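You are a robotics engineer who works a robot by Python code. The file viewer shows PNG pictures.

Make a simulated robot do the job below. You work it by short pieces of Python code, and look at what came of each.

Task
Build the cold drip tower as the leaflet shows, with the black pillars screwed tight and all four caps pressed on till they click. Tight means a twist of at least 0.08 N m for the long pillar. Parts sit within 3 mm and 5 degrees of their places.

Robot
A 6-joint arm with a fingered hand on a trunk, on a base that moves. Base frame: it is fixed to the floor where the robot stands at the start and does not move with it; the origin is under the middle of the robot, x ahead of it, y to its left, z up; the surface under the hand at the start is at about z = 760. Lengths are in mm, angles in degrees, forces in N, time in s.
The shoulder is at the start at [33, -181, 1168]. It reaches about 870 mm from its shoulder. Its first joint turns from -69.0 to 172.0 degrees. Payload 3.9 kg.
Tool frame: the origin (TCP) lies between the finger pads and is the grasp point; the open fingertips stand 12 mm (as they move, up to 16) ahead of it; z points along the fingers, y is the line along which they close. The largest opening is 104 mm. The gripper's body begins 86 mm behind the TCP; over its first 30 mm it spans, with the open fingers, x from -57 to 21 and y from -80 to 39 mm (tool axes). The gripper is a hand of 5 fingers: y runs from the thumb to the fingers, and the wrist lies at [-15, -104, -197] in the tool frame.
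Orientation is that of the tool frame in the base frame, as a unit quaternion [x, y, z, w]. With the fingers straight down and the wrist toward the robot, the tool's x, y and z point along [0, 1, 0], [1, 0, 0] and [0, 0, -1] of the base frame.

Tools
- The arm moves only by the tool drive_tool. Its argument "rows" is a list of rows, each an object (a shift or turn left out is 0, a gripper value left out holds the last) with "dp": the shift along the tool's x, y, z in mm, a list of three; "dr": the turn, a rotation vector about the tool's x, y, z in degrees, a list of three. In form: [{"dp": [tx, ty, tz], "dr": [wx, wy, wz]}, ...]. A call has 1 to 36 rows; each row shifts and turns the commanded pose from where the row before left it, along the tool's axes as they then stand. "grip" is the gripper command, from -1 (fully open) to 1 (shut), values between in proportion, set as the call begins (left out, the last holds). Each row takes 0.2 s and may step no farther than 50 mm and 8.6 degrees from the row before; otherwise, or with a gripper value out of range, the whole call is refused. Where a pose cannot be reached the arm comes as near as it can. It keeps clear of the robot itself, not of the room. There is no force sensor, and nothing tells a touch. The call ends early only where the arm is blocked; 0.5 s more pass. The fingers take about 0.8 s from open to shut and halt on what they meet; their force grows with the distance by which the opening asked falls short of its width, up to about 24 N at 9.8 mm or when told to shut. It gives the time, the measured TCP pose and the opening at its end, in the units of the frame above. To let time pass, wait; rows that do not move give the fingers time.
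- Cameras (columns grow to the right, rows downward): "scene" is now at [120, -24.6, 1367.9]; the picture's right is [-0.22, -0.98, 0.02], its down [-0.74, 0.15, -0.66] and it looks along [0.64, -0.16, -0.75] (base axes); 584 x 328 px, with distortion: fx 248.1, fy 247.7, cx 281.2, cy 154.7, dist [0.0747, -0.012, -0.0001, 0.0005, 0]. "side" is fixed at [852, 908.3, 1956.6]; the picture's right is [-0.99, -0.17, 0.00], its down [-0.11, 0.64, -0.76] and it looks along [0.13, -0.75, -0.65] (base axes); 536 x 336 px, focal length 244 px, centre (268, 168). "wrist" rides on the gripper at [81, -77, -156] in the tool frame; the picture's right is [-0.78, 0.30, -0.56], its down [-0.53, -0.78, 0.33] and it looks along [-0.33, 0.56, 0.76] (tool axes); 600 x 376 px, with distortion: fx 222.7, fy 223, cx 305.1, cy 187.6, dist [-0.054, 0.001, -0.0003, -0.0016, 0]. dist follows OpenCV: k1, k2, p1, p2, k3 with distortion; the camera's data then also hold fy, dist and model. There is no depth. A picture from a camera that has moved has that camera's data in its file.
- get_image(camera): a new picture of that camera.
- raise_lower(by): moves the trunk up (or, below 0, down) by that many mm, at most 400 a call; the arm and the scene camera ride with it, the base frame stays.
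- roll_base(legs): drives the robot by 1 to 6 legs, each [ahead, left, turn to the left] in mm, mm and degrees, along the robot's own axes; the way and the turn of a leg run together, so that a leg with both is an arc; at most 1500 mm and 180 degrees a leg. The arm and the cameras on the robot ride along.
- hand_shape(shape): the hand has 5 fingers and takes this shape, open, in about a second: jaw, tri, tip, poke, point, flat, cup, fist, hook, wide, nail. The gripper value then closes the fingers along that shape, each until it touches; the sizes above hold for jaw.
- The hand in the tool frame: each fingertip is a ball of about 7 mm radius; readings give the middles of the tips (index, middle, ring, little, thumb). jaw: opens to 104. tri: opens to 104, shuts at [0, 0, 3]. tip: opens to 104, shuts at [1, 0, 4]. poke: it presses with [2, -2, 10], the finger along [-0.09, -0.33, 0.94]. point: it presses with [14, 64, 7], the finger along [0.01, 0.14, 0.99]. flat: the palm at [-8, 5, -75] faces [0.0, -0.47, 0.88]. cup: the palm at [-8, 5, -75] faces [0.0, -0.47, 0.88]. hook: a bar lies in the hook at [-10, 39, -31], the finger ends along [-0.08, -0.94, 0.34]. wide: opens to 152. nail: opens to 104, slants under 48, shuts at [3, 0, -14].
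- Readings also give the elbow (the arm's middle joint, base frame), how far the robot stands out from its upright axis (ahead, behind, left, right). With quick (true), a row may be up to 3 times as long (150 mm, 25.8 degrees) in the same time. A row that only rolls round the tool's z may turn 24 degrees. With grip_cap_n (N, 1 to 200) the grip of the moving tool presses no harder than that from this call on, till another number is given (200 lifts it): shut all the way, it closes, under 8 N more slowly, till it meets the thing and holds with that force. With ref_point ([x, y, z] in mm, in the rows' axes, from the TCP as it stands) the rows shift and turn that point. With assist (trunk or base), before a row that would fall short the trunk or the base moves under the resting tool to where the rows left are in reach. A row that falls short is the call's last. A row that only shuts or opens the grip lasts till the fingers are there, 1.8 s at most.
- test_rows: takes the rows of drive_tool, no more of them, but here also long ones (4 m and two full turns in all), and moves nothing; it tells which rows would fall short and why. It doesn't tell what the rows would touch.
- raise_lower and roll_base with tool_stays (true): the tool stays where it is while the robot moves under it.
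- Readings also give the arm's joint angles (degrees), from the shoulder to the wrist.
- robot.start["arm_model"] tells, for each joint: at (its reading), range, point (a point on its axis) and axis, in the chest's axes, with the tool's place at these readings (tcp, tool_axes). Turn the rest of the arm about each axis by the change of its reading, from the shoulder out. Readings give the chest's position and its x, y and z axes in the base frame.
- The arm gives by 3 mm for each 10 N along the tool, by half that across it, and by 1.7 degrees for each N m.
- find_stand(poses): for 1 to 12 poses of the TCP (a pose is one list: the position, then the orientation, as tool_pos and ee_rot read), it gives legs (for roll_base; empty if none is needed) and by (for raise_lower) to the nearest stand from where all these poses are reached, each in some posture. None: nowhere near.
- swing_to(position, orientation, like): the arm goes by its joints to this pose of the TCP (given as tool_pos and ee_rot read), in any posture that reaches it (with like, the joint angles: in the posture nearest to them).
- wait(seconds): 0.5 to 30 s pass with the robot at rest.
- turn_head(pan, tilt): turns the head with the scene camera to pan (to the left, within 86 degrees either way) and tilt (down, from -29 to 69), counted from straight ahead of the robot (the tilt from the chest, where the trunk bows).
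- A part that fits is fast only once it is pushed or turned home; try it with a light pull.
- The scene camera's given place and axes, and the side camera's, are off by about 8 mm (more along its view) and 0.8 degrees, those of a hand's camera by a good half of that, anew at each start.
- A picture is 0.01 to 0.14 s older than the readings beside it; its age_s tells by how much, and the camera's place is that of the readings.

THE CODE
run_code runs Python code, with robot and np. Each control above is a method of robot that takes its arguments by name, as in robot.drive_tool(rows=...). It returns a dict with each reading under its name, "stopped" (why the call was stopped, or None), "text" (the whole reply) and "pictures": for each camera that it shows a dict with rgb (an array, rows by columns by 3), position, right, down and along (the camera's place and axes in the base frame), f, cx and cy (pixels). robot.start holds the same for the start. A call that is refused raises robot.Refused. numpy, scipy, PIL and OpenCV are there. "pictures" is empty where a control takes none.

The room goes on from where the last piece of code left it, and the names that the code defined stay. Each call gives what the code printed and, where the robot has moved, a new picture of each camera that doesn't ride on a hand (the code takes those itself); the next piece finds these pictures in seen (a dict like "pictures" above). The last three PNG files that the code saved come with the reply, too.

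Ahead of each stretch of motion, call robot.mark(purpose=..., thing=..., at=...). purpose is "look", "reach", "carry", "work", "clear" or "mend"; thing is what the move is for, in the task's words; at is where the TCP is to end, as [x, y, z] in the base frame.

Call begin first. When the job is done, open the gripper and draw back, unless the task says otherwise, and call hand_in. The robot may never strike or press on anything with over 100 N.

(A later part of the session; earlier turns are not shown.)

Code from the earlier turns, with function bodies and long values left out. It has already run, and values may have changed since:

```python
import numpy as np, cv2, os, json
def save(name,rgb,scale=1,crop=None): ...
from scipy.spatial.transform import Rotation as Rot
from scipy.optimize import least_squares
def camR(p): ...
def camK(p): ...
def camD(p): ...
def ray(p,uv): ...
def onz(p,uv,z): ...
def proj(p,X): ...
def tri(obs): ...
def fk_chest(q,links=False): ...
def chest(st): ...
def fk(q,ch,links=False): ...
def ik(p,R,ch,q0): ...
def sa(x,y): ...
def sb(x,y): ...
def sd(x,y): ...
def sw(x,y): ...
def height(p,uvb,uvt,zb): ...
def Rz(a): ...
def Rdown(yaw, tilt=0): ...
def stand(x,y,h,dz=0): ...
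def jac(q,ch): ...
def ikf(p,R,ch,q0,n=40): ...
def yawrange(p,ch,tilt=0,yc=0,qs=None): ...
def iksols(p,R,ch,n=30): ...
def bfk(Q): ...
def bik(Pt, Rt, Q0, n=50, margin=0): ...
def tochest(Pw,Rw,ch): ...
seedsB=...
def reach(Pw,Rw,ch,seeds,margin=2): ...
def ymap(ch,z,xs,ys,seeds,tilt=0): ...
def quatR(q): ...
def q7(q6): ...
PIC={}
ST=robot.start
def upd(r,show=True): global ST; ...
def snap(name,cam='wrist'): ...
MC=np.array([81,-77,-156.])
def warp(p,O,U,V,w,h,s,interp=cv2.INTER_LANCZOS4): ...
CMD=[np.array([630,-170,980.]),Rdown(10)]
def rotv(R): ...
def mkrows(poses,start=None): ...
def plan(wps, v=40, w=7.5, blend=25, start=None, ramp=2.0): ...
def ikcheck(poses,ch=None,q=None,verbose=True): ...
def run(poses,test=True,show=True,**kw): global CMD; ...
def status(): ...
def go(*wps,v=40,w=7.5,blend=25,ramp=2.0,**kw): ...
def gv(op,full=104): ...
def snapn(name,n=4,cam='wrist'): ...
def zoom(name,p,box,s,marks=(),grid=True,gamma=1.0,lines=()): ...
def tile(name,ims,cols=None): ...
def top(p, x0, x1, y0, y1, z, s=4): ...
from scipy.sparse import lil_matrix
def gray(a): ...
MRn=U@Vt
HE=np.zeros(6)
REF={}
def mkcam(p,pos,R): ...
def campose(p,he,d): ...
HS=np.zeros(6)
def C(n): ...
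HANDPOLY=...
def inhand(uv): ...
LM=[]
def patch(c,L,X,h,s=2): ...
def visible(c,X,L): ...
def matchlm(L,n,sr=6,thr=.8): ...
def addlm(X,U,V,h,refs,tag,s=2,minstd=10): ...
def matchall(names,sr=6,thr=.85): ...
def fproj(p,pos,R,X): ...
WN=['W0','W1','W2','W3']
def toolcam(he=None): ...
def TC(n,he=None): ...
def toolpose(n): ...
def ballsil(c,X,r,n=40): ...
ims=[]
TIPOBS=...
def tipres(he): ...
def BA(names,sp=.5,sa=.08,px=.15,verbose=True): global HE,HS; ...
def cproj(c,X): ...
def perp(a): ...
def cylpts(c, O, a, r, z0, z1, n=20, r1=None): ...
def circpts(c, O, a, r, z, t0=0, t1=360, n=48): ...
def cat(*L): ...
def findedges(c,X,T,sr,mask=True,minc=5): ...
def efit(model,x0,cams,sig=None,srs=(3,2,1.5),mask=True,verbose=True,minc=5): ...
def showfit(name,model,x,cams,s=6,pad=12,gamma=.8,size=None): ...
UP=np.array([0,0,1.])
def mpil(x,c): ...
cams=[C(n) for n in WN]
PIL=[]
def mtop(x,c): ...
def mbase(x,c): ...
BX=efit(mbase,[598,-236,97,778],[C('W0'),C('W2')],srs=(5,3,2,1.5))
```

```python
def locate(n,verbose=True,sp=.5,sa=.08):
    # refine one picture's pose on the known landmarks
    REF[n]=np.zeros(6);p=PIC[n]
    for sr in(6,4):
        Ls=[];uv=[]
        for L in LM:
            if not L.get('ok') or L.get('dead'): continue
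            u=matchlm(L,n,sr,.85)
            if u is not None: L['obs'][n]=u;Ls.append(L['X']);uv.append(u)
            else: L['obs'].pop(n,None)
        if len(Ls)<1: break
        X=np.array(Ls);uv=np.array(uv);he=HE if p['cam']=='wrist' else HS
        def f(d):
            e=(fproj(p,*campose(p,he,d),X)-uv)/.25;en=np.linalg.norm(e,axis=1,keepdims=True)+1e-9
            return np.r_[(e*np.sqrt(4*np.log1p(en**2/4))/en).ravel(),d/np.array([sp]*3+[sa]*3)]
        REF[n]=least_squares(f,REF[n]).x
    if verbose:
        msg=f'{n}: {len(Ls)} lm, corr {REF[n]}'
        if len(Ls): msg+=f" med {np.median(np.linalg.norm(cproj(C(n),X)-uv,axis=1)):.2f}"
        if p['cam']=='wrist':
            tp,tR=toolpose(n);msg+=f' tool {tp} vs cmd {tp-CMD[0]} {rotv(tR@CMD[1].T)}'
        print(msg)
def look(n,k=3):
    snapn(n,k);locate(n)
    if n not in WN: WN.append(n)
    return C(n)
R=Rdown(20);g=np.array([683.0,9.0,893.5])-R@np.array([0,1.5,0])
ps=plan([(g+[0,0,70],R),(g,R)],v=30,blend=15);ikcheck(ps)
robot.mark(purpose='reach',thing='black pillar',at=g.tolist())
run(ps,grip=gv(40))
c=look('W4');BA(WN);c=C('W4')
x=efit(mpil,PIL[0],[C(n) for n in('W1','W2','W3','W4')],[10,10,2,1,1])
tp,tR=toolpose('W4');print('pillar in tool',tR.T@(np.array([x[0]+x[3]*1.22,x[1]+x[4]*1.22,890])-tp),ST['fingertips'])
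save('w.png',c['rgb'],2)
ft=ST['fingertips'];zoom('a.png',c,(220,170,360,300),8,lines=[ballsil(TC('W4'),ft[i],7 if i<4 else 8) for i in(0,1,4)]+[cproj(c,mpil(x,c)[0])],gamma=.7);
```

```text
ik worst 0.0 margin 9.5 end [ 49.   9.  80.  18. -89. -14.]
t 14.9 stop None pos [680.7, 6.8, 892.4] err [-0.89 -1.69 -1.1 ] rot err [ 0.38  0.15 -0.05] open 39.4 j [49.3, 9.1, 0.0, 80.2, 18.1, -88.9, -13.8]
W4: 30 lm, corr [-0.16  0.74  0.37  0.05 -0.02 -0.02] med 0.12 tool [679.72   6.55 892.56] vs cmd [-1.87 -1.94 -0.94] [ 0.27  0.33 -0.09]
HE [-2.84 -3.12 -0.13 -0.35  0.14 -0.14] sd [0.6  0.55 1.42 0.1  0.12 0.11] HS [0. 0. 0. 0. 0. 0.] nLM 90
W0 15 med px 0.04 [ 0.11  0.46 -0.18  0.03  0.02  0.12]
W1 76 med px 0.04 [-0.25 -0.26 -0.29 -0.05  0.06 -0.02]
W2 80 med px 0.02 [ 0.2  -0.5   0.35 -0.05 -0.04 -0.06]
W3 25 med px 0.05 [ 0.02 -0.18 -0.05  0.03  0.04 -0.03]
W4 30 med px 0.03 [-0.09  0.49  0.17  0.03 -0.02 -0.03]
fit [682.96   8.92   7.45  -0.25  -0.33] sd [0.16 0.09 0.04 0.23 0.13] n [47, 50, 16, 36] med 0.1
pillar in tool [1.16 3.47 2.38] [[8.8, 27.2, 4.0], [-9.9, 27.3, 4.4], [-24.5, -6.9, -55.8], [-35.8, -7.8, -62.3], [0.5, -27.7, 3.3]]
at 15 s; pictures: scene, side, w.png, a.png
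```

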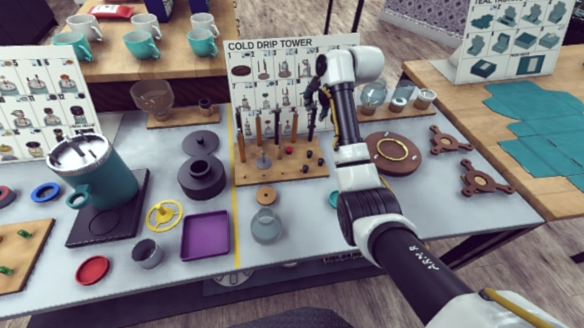

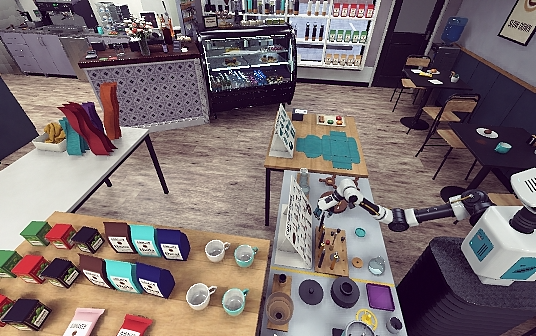

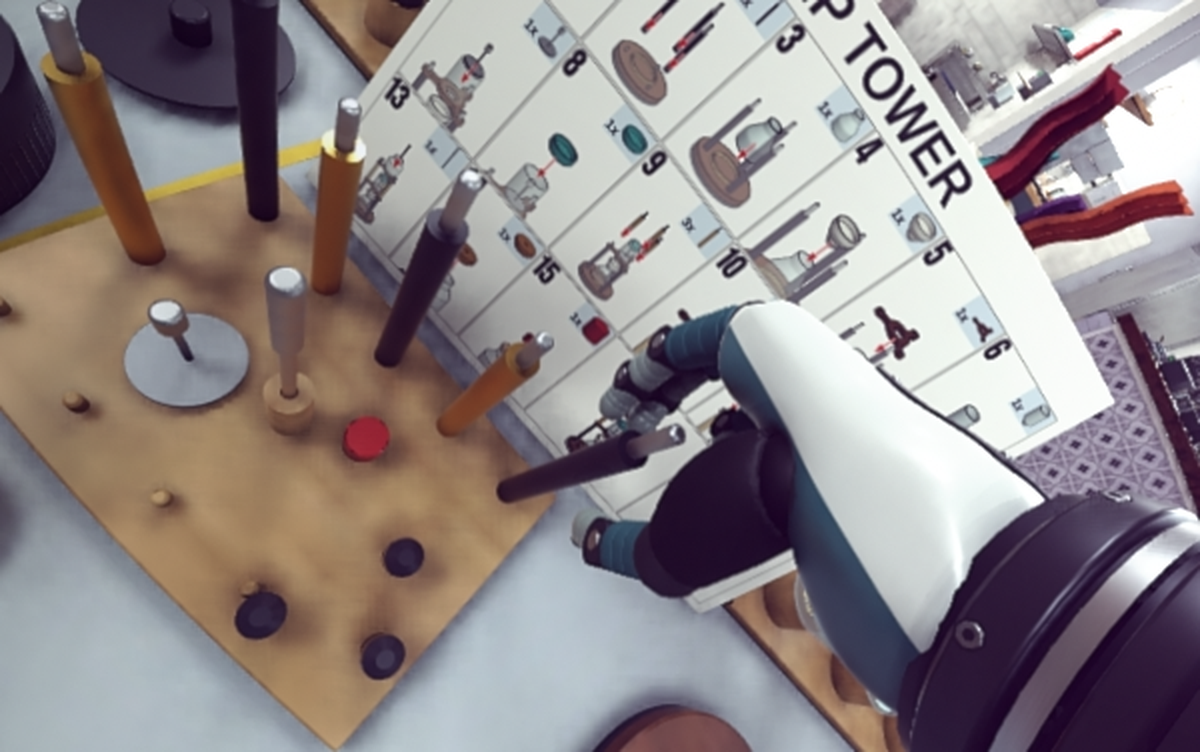

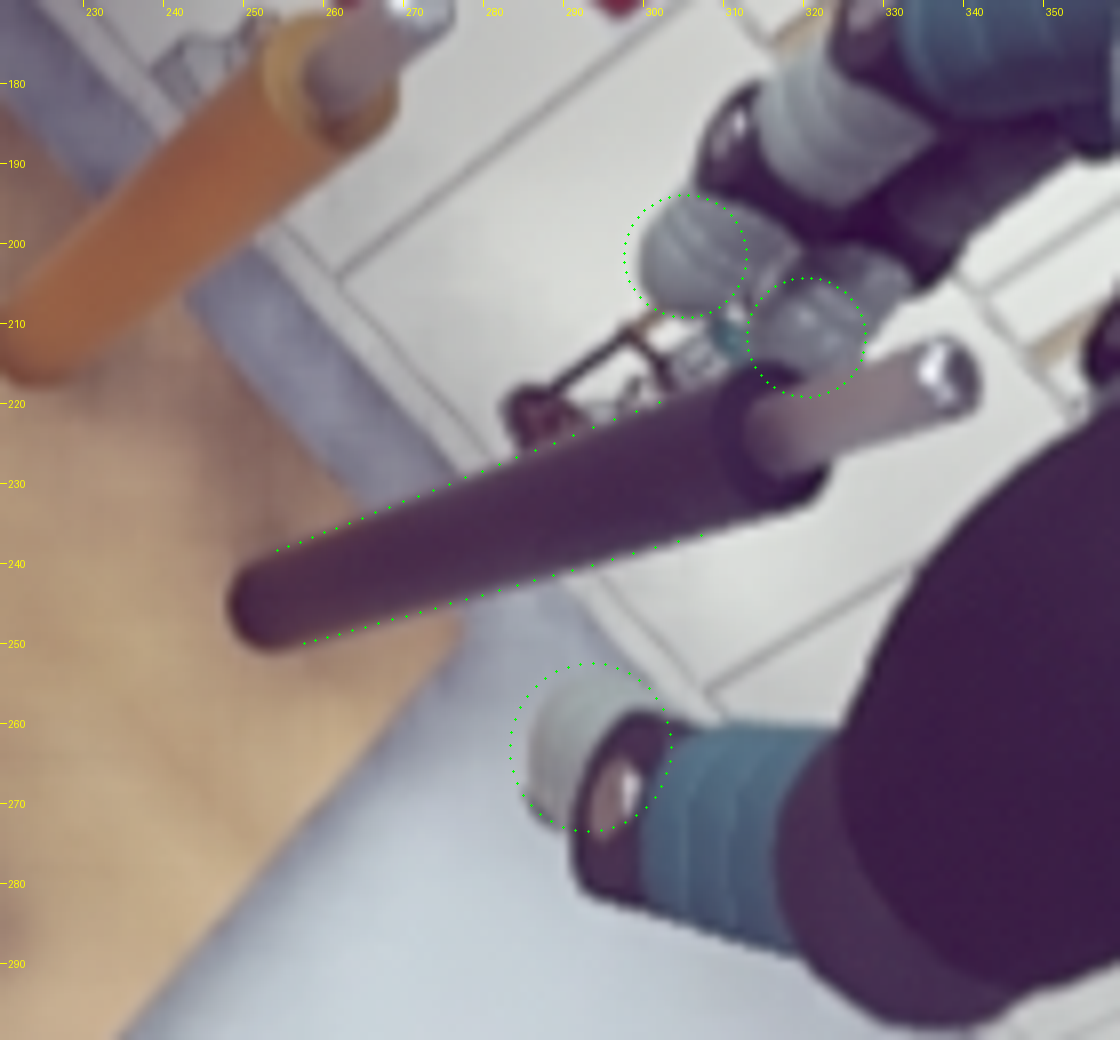

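```python
def hold(n=1,**kw):
    r=upd(robot.drive_tool(rows=[{'dp':[0,0,0]}]*n,**kw),False);status();return r
run([(CMD[0]+CMD[1]@np.array([1.2,2.0,0]),CMD[1])],grip=gv(24),show=False)
hold(1,grip=1,grip_cap_n=14);print(ST['fingertips'])
c=look('W5')
x=efit(mpil,PIL[0],[C('W5')],[1,1,.2,2,2])
tp,tR=toolpose('W5');print('pillar in tool',tR.T@(np.array([x[0]+x[3]*1.22,x[1]+x[4]*1.22,890])-tp))
ft=ST['fingertips'];zoom('a.png',c,(220,170,360,300),8,lines=[ballsil(TC('W5'),ft[i],7) for i in(0,1,4)]+[cproj(c,mpil(PIL[0],c)[0])],gamma=.7);
```

```text
t 17.2 stop None pos [682.7, 9.8, 891.8] err [-0.36 -0.5  -1.7 ] rot err [ 0.38  0.15 -0.05] open 9.2 j [49.6, 8.7, 0.0, 79.7, 17.8, -88.7, -13.8]
[[9.0, 10.2, 3.6], [-8.9, 9.6, 3.2], [-25.0, -7.8, -59.4], [-36.7, -8.6, -65.6], [0.3, -12.1, 2.3]]
W5: 30 lm, corr [-0.26 -0.83  0.72 -0.04  0.    0.01] med 0.06 tool [681.54   8.88 892.86] vs cmd [-1.52 -1.42 -0.64] [ 0.21  0.34 -0.16]
fit [682.6    8.12   7.49   0.46   0.39] sd [0.85 0.47 0.1  1.69 0.81] n [33] med 0.07
pillar in tool [-0.84  1.44  2.85]
at 17 s; pictures: scene, side, a.png
```

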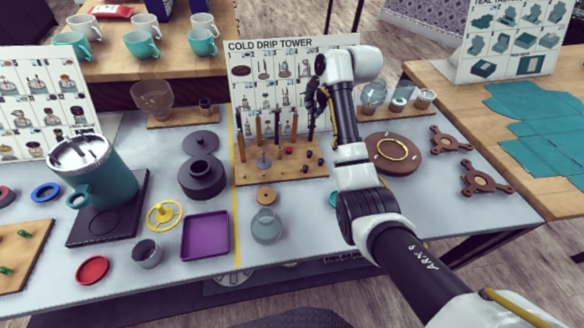

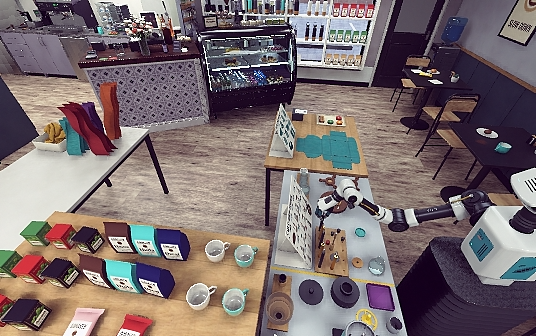

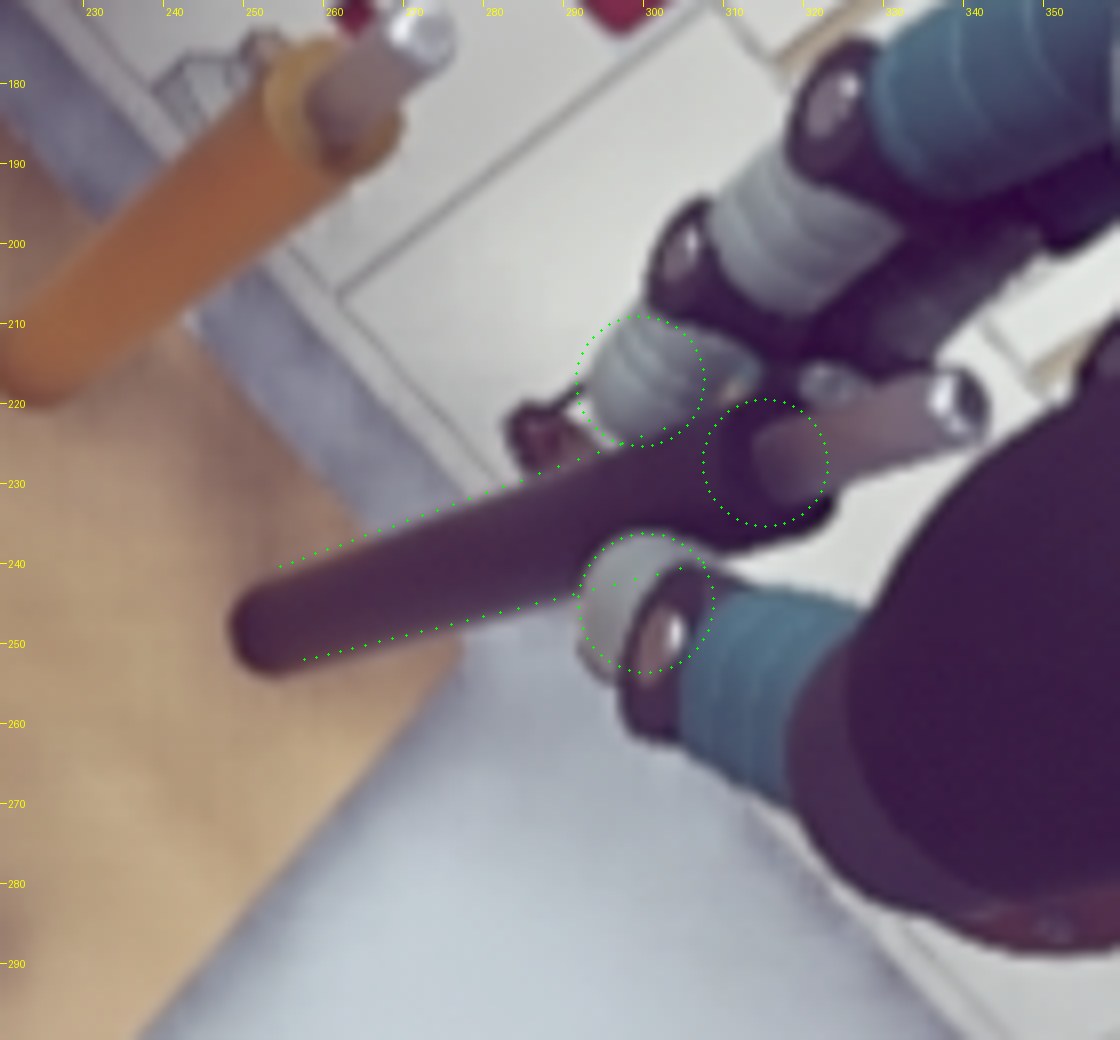

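```python
STUD=[np.array(s) for s in[(660.6,-242.8),(572.0,-170.2),(552.8,-282.2)]]
def yrange(p,ch=None,step=5,margin=3):
    ya=np.arange(-130,151,step);ok=~np.isnan(reach(np.tile(p,(len(ya),1)).astype(float),[Rdown(a) for a in ya],ch or chest(ST),seedsB,margin)[:,0])
    e=np.flatnonzero(np.diff(np.r_[0,ok,0]));return [(int(ya[a]),int(ya[b-1])) for a,b in zip(e[::2],e[1::2])]
for s in STUD: print(yrange((*s,907)),yrange((*s,950)))
R1=Rdown(30);h=np.array([*STUD[0],950.])
ps=plan([(CMD[0]+[0,0,58],CMD[1]),(h,R1)],v=32,blend=18);ikcheck(ps);print(len(ps),[np.round(p) for p,_ in ps[:5]])
robot.mark(purpose='carry',thing='black pillar',at=[*STUD[0],907])
run(ps)
c=look('W6');save('w.png',c['rgb'],2)
zoom('a.png',c,(150,170,350,376),6,gamma=.8);
```

```text
[(-100, 35)] [(-100, 40)]
[(-80, 75)] [(-65, 70)]
[(-100, 70)] [(-85, 65)]
ik worst 0.05 margin 19.6 end [ 68.  38.  48.  46. -90. -45.]
12 [array([683.,  10., 905.]), array([683.,  10., 929.]), array([682.,  -3., 951.]), array([679., -32., 951.]), array([677., -62., 951.])]
t 20.6 stop None pos [660.2, -241.8, 948.4] err [-0.4  1.  -1.6] rot err [ 0.21  0.14 -0.26] open 7.6 j [66.1, 37.5, 0.0, 51.3, 46.7, -90.4, -43.5]
W6: 59 lm, corr [-1.33 -1.26 -0.31 -0.03  0.11 -0.08] med 0.11 tool [ 657.63 -242.11  948.52] vs cmd [-2.97  0.69 -1.48] [ 0.02  0.3  -0.19]
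at 21 s; pictures: scene, side, w.png, a.png
```

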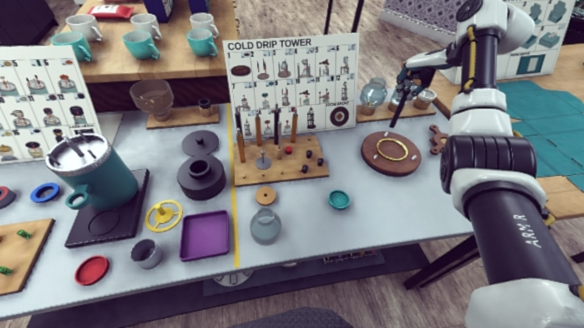

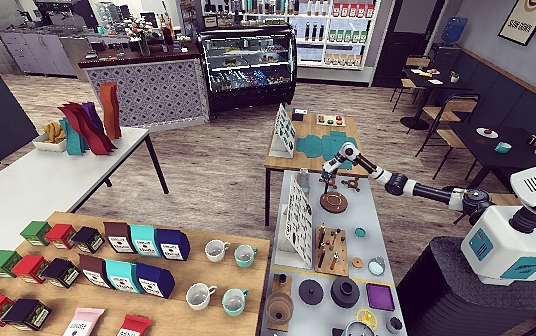

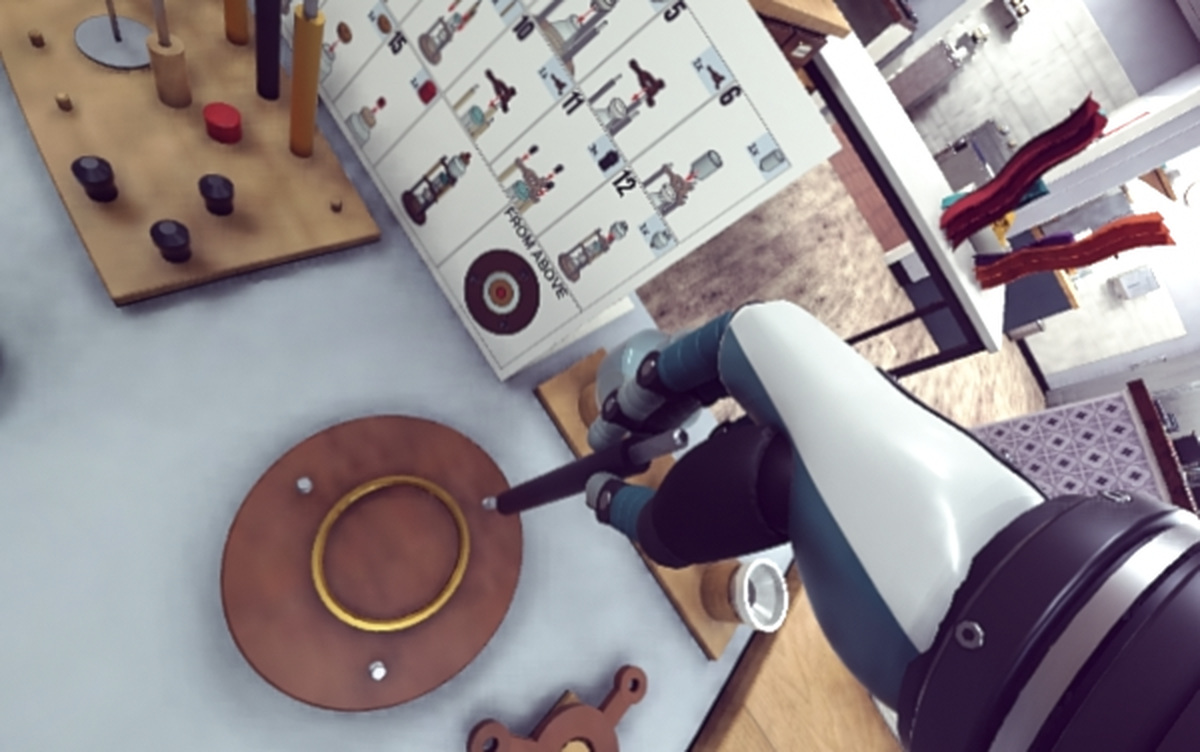

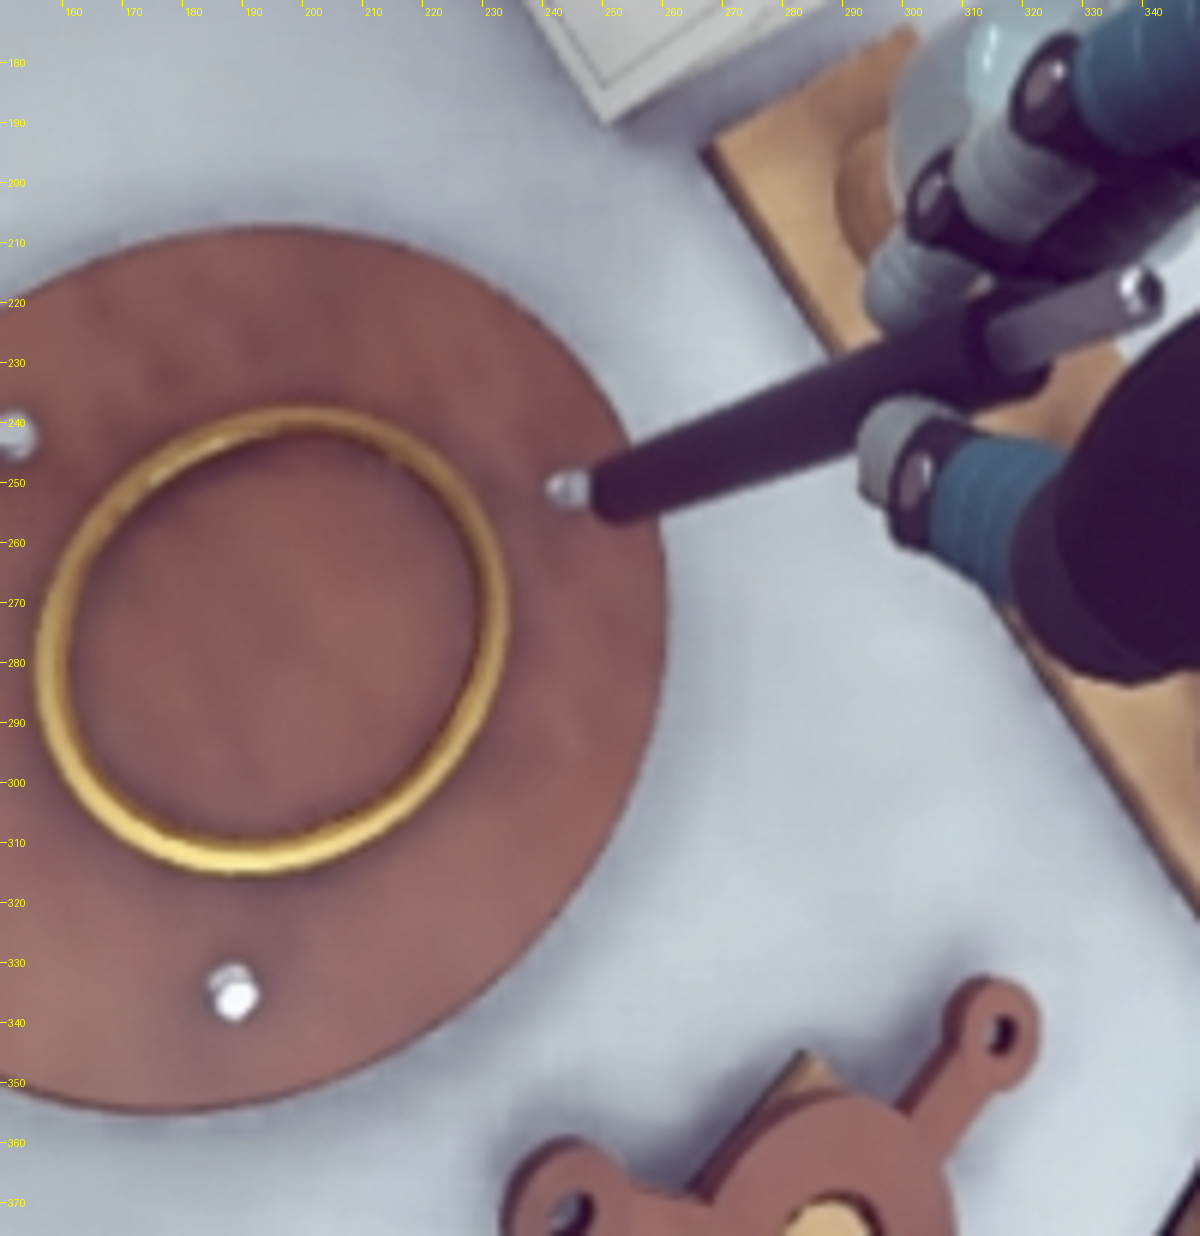

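```python
WN.remove('W5');BA(WN,verbose=2)
def pilmodel(c,O,a,r,L,rp,Lp):
    return cat(cylpts(c,O,a,r,5,L-42,20),circpts(c,O,a,r,0,-80,80,10),cylpts(c,O,a,rp,L+9,L+Lp-3,6),circpts(c,O,a,rp-.4,L+Lp,120,240,6),cylpts(c,O,a,r,L-8,L-1,3))
def mpil2(x,c): return pilmodel(c,[x[0],x[1],x[2]],[x[3]/100,x[4]/100,1],*x[5:9])
HANDPOLY0=HANDPOLY.copy()
x=efit(mpil2,[683,121,768,0,0,7.5,136,3.8,22],[C(n) for n in('W1','W2','W3','W4')],[1,1,2,.5,.5,.3,2,1,3],mask=False)
showfit('b.png',mpil2,x,[C(n) for n in('W1','W2','W3','W4')],6,8)
PG=x.copy()
def studs(x): return [np.array([x[0]+x[5]*np.cos(np.radians(x[4]+120*k)),x[1]+x[5]*np.sin(np.radians(x[4]+120*k)),0]) for k in range(3)]
def mbase2(x,c):
    O=[x[0],x[1],0];L=[circpts(c,O,UP,x[2],x[3],80,280,50),circpts(c,O,UP,x[2],x[8],-50,50,20)]
    for s in studs(x): L+=[circpts(c,s,UP,x[6],x[7],100,260,6),circpts(c,s,UP,x[6],x[3],-80,80,6),cylpts(c,s,UP,x[6],x[3]+2,x[7]-2,3)]
    return cat(*L)
cams=[C('W0'),C('W2'),C('W6')]
BX=efit(mbase2,[595.1,-232.3,87.8,781,-9.6,66,3.7,794,760],cams,[2,2,1,2,2,1,.5,2,2],srs=(2,1.5,1))
print(studs(BX))
showfit('a.png',mbase2,BX,cams[1:],6,8)
```

```text
HE [-3.16 -3.24 -1.09 -0.3   0.17 -0.26] sd [0.57 0.54 1.32 0.09 0.11 0.1 ] HS [0. 0. 0. 0. 0. 0.] nLM 90
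W4 30 med px 0.04 [-0.06  0.72  0.26  0.04 -0.03  0.  ]
W6 59 med px 0.04 [-0.97 -0.68 -0.27 -0.02  0.06 -0.07]
fit [682.26 121.38 772.33  -0.13  -0.24   7.5  135.39   3.83  20.63] sd [0.12 0.1  0.32 0.12 0.09 0.03 1.67 0.04 1.69] n [65, 73, 73, 73] med 0.12
fit [ 594.87 -231.9    87.91  782.62   -9.35   65.67    3.25  796.11  763.38] sd [0.06 0.05 0.07 0.2  0.05 0.08 0.05 0.29 0.25] n [113, 82, 118] med 0.16
[array([ 659.67, -242.57,    0.  ]), array([ 571.71, -170.45,    0.  ]), array([ 553.24, -282.69,    0.  ])]
at 21 s; pictures: b.png, a.png
```

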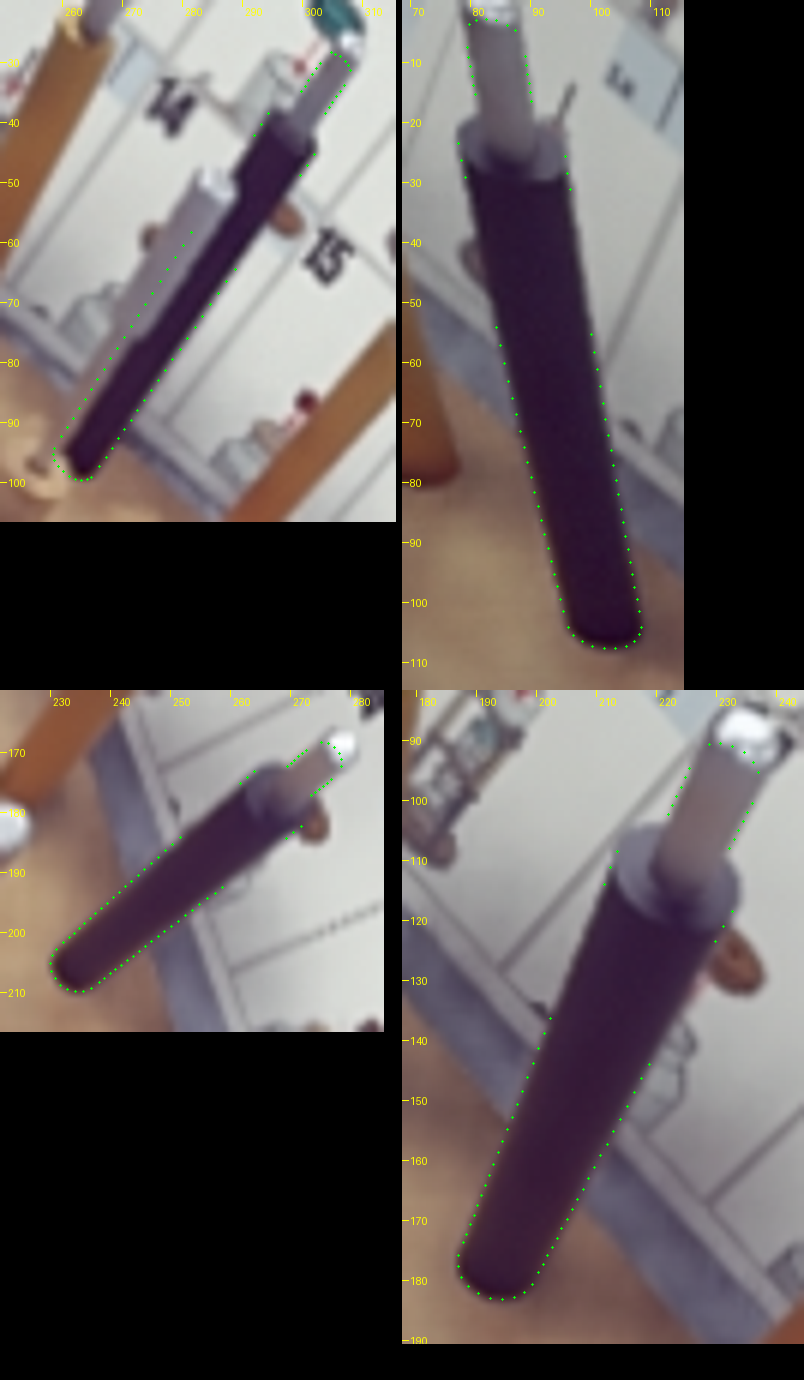

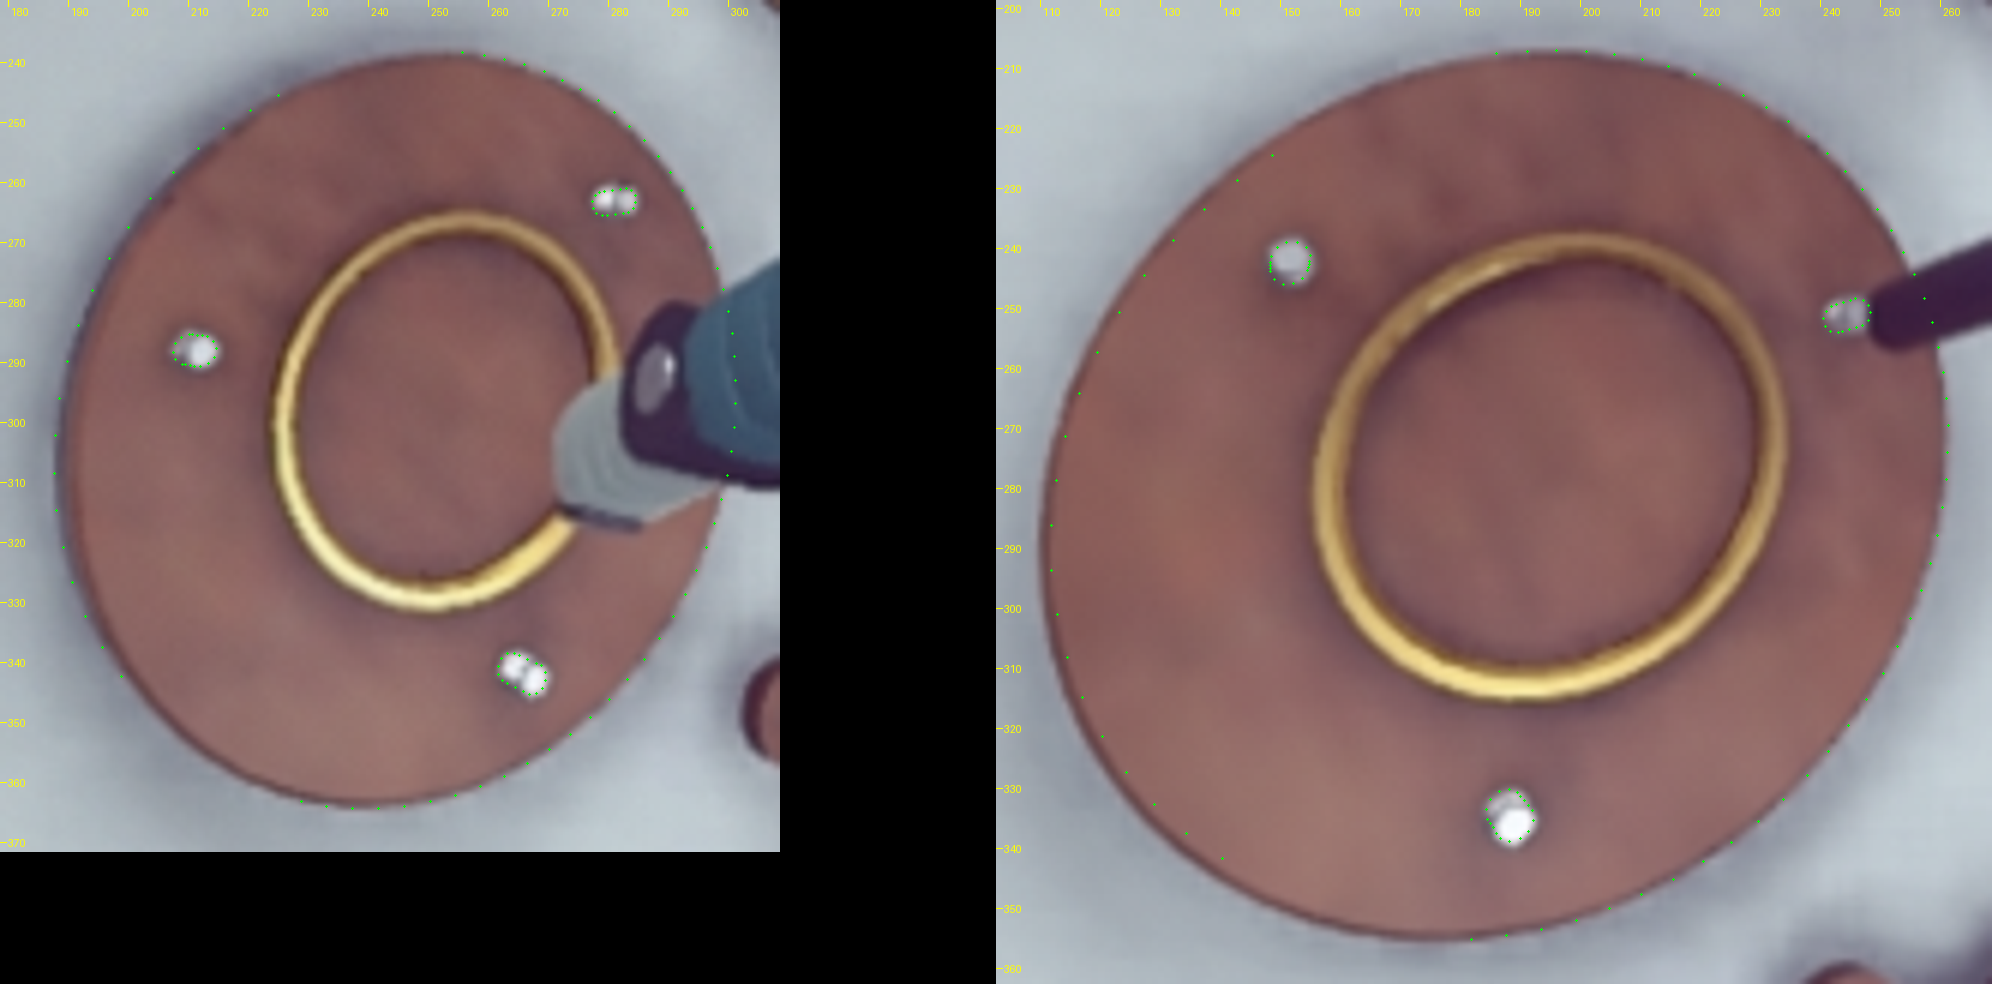

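```python
locate('W5');tp,tR=toolpose('W5');LB=tp[2]-PG[2];print('foot below TCP',LB)
def gripc():
    f=np.array(ST['fingertips'])[[0,1,4]]
    A=2*(f[1:,:2]-f[0,:2]);b=(f[1:,:2]**2).sum(1)-(f[0,:2]**2).sum();return np.r_[np.linalg.solve(A,b),f[:,2].mean()]
def mheld(x,c):
    # x: axis at tool z=3 (x,y), foot (x,y), foot z, r   (tool frame)
    G=np.array([x[0],x[1],3.]);F=np.array([x[2],x[3],x[4]]);a=(G-F)/np.linalg.norm(G-F);L=np.linalg.norm(G-F)
    return cat(cylpts(c,F,a,x[5],3,L-32,25),circpts(c,F,a,x[5],0,-80,80,12),cylpts(c,F,a,3.83,L+24,L+32,4))
def heldfit(n,LB,x0=None,sz=.3):
    c=TC(n);g=gripc()
    x=efit(mheld,[g[0],g[1],0,0,LB,7.5] if x0 is None else x0,[c],[.5,.5,5,5,sz,.1],srs=(5,3,2,1.5),mask=False)
    tp,tR=toolpose(n);F=tp+tR@x[2:5];G=tp+tR@np.array([x[0],x[1],3.]);a=(G-F)/np.linalg.norm(G-F)
    print('grip centre',g,'foot',F,'top',G,'lean deg',np.degrees(a[:2]))
    return x,F,G
x,F,G=heldfit('W6',LB)
showfit('a.png',mheld,x,[TC('W6')],9,12)
print(ST['fingertips'])
```

```text
W5: 30 lm, corr [-0.25 -0.6   0.81 -0.03 -0.    0.04] med 0.06 tool [681.59   9.19 892.95] vs cmd [ 20.99 251.99 -57.05] [  0.19   0.35 -10.13]
foot below TCP 120.61844727261814
fit [ -0.24   0.82  -1.81  -3.13 120.62   7.59] sd [0.34 0.34 0.16 0.15 0.3  0.05] n [70] med 0.06
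grip centre [-0.75  0.66  3.73] foot [ 655.81 -244.51  828.04] top [ 658.95 -241.25  945.65] lean deg [1.53 1.59]
[[8.0, 10.0, 4.4], [-10.1, 9.4, 4.5], [-24.7, -3.4, -65.3], [-36.7, -6.3, -70.4], [0.3, -12.1, 2.3]]
at 21 s; pictures: a.png
```

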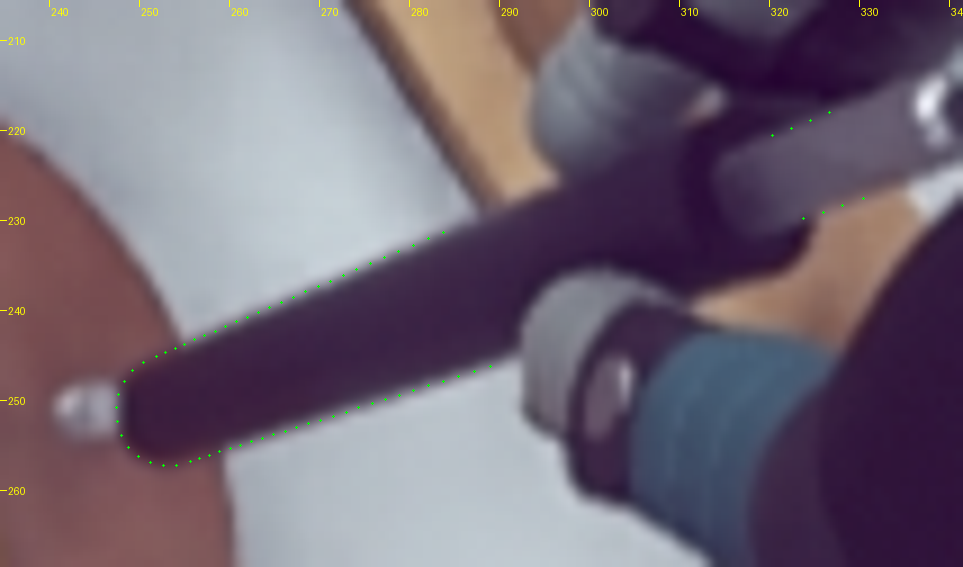

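```python
def alignR(a,b=UP):
    a=a/np.linalg.norm(a);v=np.cross(a,b);s=np.linalg.norm(v)
    return np.eye(3) if s<1e-9 else Rot.from_rotvec(v/s*np.arctan2(s,a@b)).as_matrix()
def aim(n,F,axis,Ft,yaw=0,k=1.0,cmd=None):
    # commanded pose that takes the point F (seen in picture n) to Ft with the axis upright
    cmd=cmd or CMD;tp,tR=toolpose(n);Q=Rz(yaw)@Rot.from_rotvec(k*Rot.from_matrix(alignR(axis)).as_rotvec()).as_matrix()
    tpn=np.array(Ft,float)+Q@(tp-F)
    return cmd[0]+tpn-tp,Q@cmd[1]
S=studs(BX)
go(aim('W6',F,G-F,[S[0][0],S[0][1],799.5]),v=12)
c=look('W7');x,F,G=heldfit('W7',LB,x)
b=efit(mbase2,BX,[c],[2,2,.01,.01,2,.01,.01,.01,.01],srs=(2,1.5));print(studs(b)[0],F-studs(b)[0])
showfit('a.png',mheld,x,[TC('W7')],9,12)
```

```text
t 22.0 stop None pos [661.8, -243.8, 921.0] err [ 0.56  0.4  -0.52] rot err [ 0.21 -0.17  0.1 ] open 7.6 j [63.2, 38.3, 0.0, 49.8, 50.5, -86.0, -45.7]
W7: 56 lm, corr [-0.43  0.68  0.29  0.03 -0.01  0.06] med 0.07 tool [ 660.13 -243.52  920.89] vs cmd [-1.11  0.68 -0.63] [ 0.18 -0.1   0.13]
fit [ -0.02   0.63  -1.93  -3.16 120.64   7.59] sd [0.35 0.34 0.17 0.15 0.3  0.05] n [70] med 0.08
grip centre [-0.75  0.66  3.73] foot [ 661.78 -243.05  800.2 ] top [ 660.77 -243.14  917.92] lean deg [-0.49 -0.04]
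fit [ 595.03 -231.96   87.91  782.62   -9.22   65.67    3.25  796.11  763.38] sd [0.06 0.06 0.01 0.01 0.08 0.01 0.01 0.01 0.01] n [96] med 0.18
[ 659.86 -242.48    0.  ] [  1.92  -0.57 800.2 ]
at 22 s; pictures: scene, side, a.png
```

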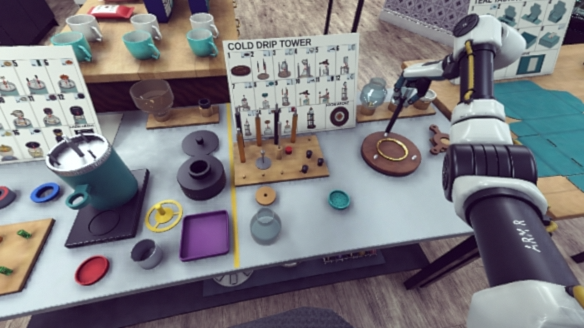

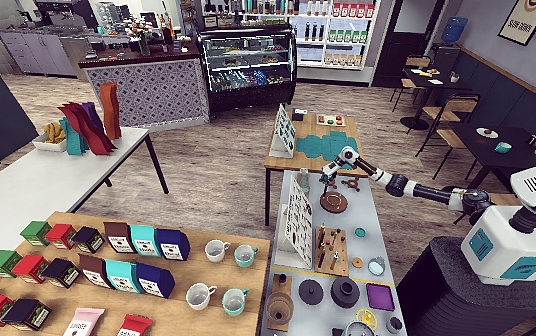

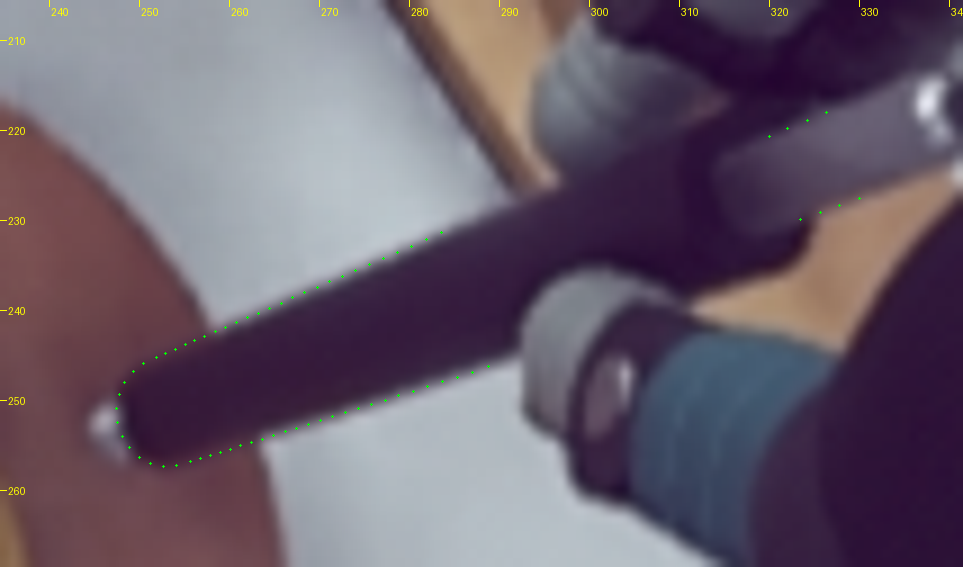

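```python
go(aim('W7',F,G-F,[*studs(b)[0][:2],797.5],k=0),v=12)
c=look('W8');x,F,G=heldfit('W8',LB,x)
b=efit(mbase2,BX,[c],[2,2,.01,.01,2,.01,.01,.01,.01],srs=(2,1.5));print(studs(b)[0],F-studs(b)[0])
```

```text
t 22.7 stop None pos [659.9, -243.1, 917.5] err [ 0.58  0.53 -1.32] rot err [ 0.31 -0.22 -0.  ] open 7.6 j [62.3, 38.5, 0.0, 50.7, 51.1, -85.9, -45.4]
W8: 53 lm, corr [-0.6   0.13 -0.06 -0.02  0.06  0.02] med 0.05 tool [ 658.4  -243.38  917.74] vs cmd [-0.91  0.26 -1.08] [ 0.2  -0.04  0.11]
fit [  0.17   0.4   -2.03  -3.21 120.67   7.58] sd [0.34 0.34 0.17 0.15 0.3  0.05] n [70] med 0.1
grip centre [-0.75  0.66  3.73] foot [ 659.96 -242.99  797.02] top [ 658.75 -242.94  914.76] lean deg [-0.59  0.02]
fit [ 594.91 -232.     87.91  782.62   -9.26   65.67    3.25  796.11  763.38] sd [0.06 0.06 0.01 0.01 0.09 0.01 0.01 0.01 0.01] n [91] med 0.19
[ 659.72 -242.57    0.  ] [  0.24  -0.42 797.02]
at 23 s; pictures: scene, side
```

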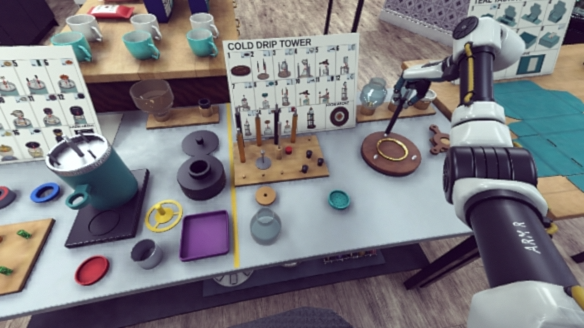

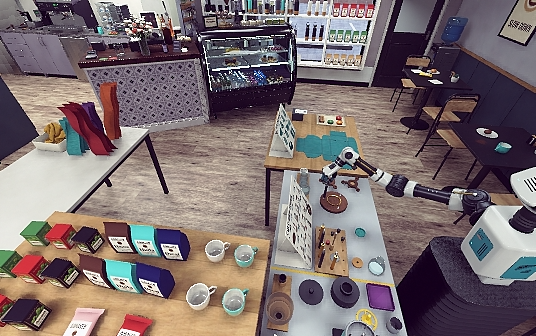

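```python
go((CMD[0]+[-0.2,0.4,-8],CMD[1]),v=4,ramp=0)
c=look('W9');x,F,G=heldfit('W9',LB,x)
b=efit(mbase2,BX,[c],[2,2,.01,.01,2,.01,.01,.01,.01],srs=(2,1.5));print(studs(b)[0],F-studs(b)[0])
tile('a.png',[zoom(None,PIC[n],(235,200,350,270),9,gamma=.8) for n in('W8','W9')],1)
```

```text
t 24.2 stop None pos [659.5, -243.2, 911.4] err [0.38 0.03 0.58] rot err [ 0.21 -0.17  0.1 ] open 6.3 j [61.5, 38.5, 0.0, 50.6, 51.5, -85.1, -45.7]
W9: 51 lm, corr [-0.95  0.35 -0.13 -0.05  0.07  0.05] med 0.07 tool [ 658.73 -243.21  910.18] vs cmd [-0.39  0.02 -0.63] [ 0.22 -0.05  0.22]
fit [  0.45   0.34  -2.    -3.18 120.7    7.55] sd [0.34 0.34 0.16 0.15 0.3  0.05] n [70] med 0.09
grip centre [-0.99  1.66  3.87] foot [ 660.32 -242.73  789.44] top [ 658.87 -242.55  907.21] lean deg [-0.7   0.09]
fit [ 595.05 -231.98   87.91  782.62   -8.79   65.67    3.25  796.11  763.38] sd [0.06 0.06 0.01 0.01 0.09 0.01 0.01 0.01 0.01] n [88] med 0.16
[ 659.95 -242.01    0.  ] [  0.37  -0.72 789.44]
at 24 s; pictures: scene, side, a.png
```

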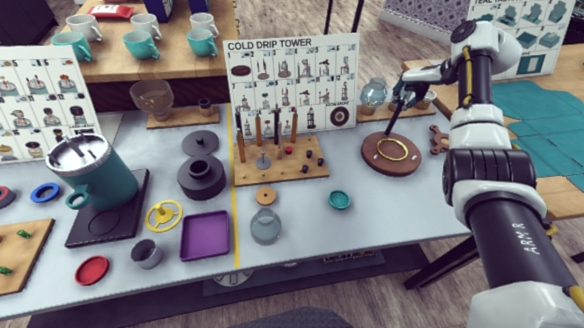

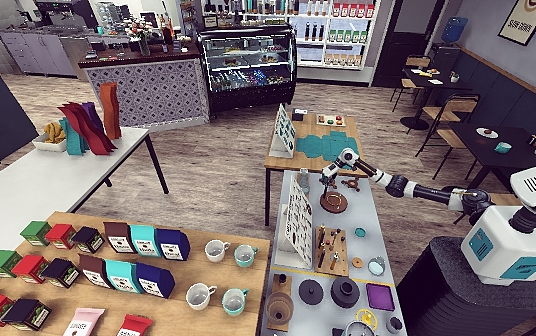

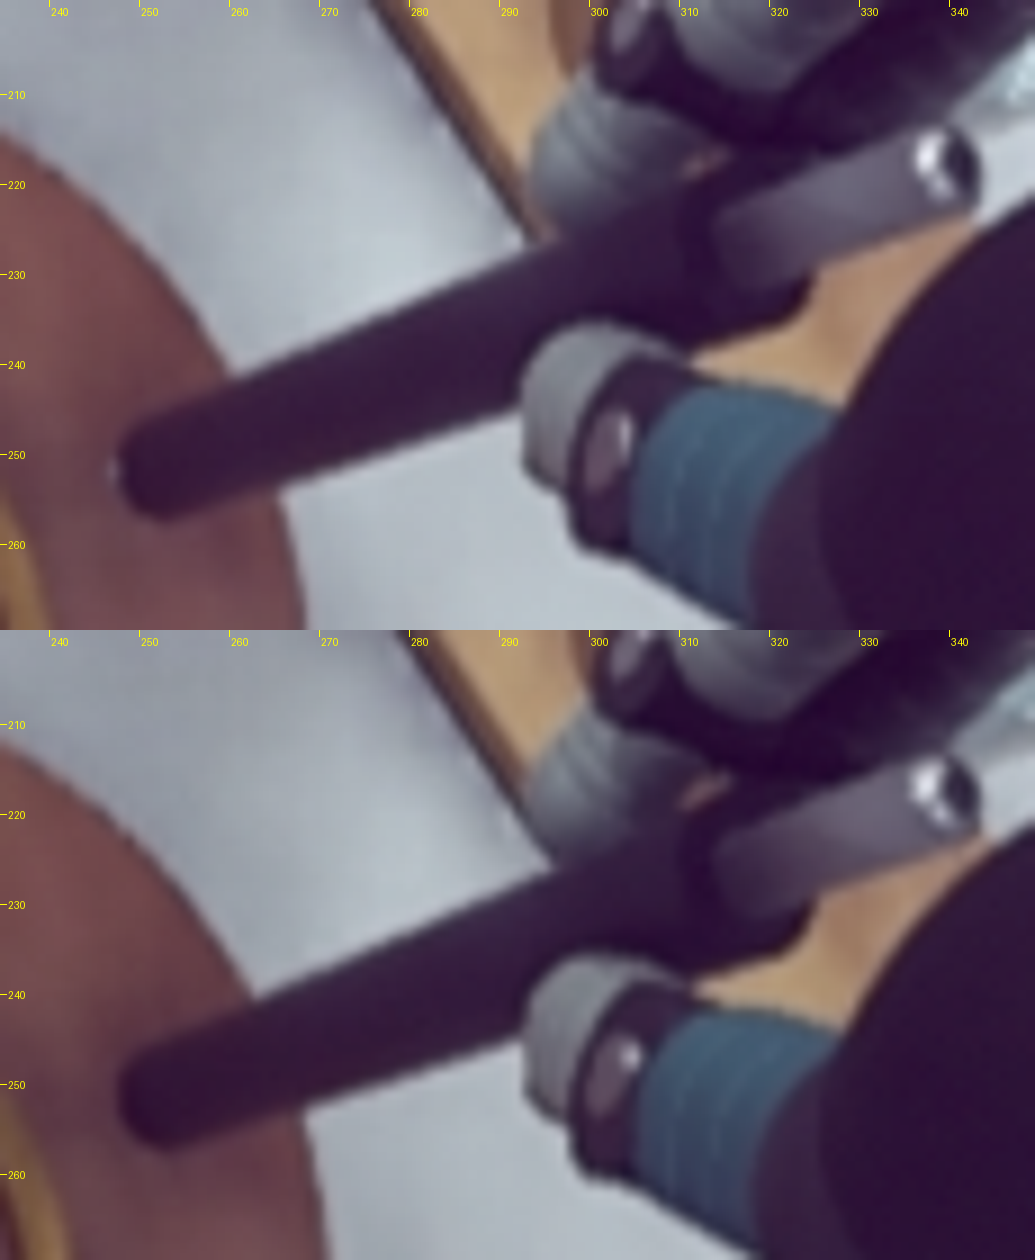

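```python
go((CMD[0]+[0,0,-6.5],CMD[1]),v=3.5,ramp=0)
c=look('W10');x,F,G=heldfit('W10',LB,x)
b=efit(mbase2,BX,[c],[2,2,.01,.01,2,.01,.01,.01,.01],srs=(2,1.5));print(studs(b)[0],F-studs(b)[0])
tile('a.png',[zoom(None,PIC[n],(235,200,350,270),9,gamma=.8) for n in('W9','W10')],1)
```

```text
t 24.9 stop None pos [661.4, -243.1, 909.3] err [2.28 0.13 4.98] rot err [ 0.2  -0.42 -0.  ] open 6.9 j [61.6, 38.4, 0.0, 50.0, 51.4, -84.5, -46.1]
W10: 50 lm, corr [ 0.03  0.18 -0.2   0.02  0.02 -0.02] med 0.05 tool [ 658.32 -243.13  909.72] vs cmd [-0.8  0.1  5.4] [ 0.09 -0.39  0.06]
fit [  0.66   0.19  -1.61  -3.56 120.72   7.57] sd [0.34 0.34 0.17 0.16 0.3  0.05] n [69] med 0.1
grip centre [-0.99  1.66  3.87] foot [ 660.09 -242.78  788.96] top [ 658.25 -242.39  906.74] lean deg [-0.89  0.19]
fit [ 594.75 -231.96   87.91  782.62   -9.34   65.67    3.25  796.11  763.38] sd [0.06 0.06 0.01 0.01 0.09 0.01 0.01 0.01 0.01] n [94] med 0.2
[ 659.55 -242.63    0.  ] [  0.54  -0.15 788.96]
at 25 s; pictures: scene, side, a.png
```

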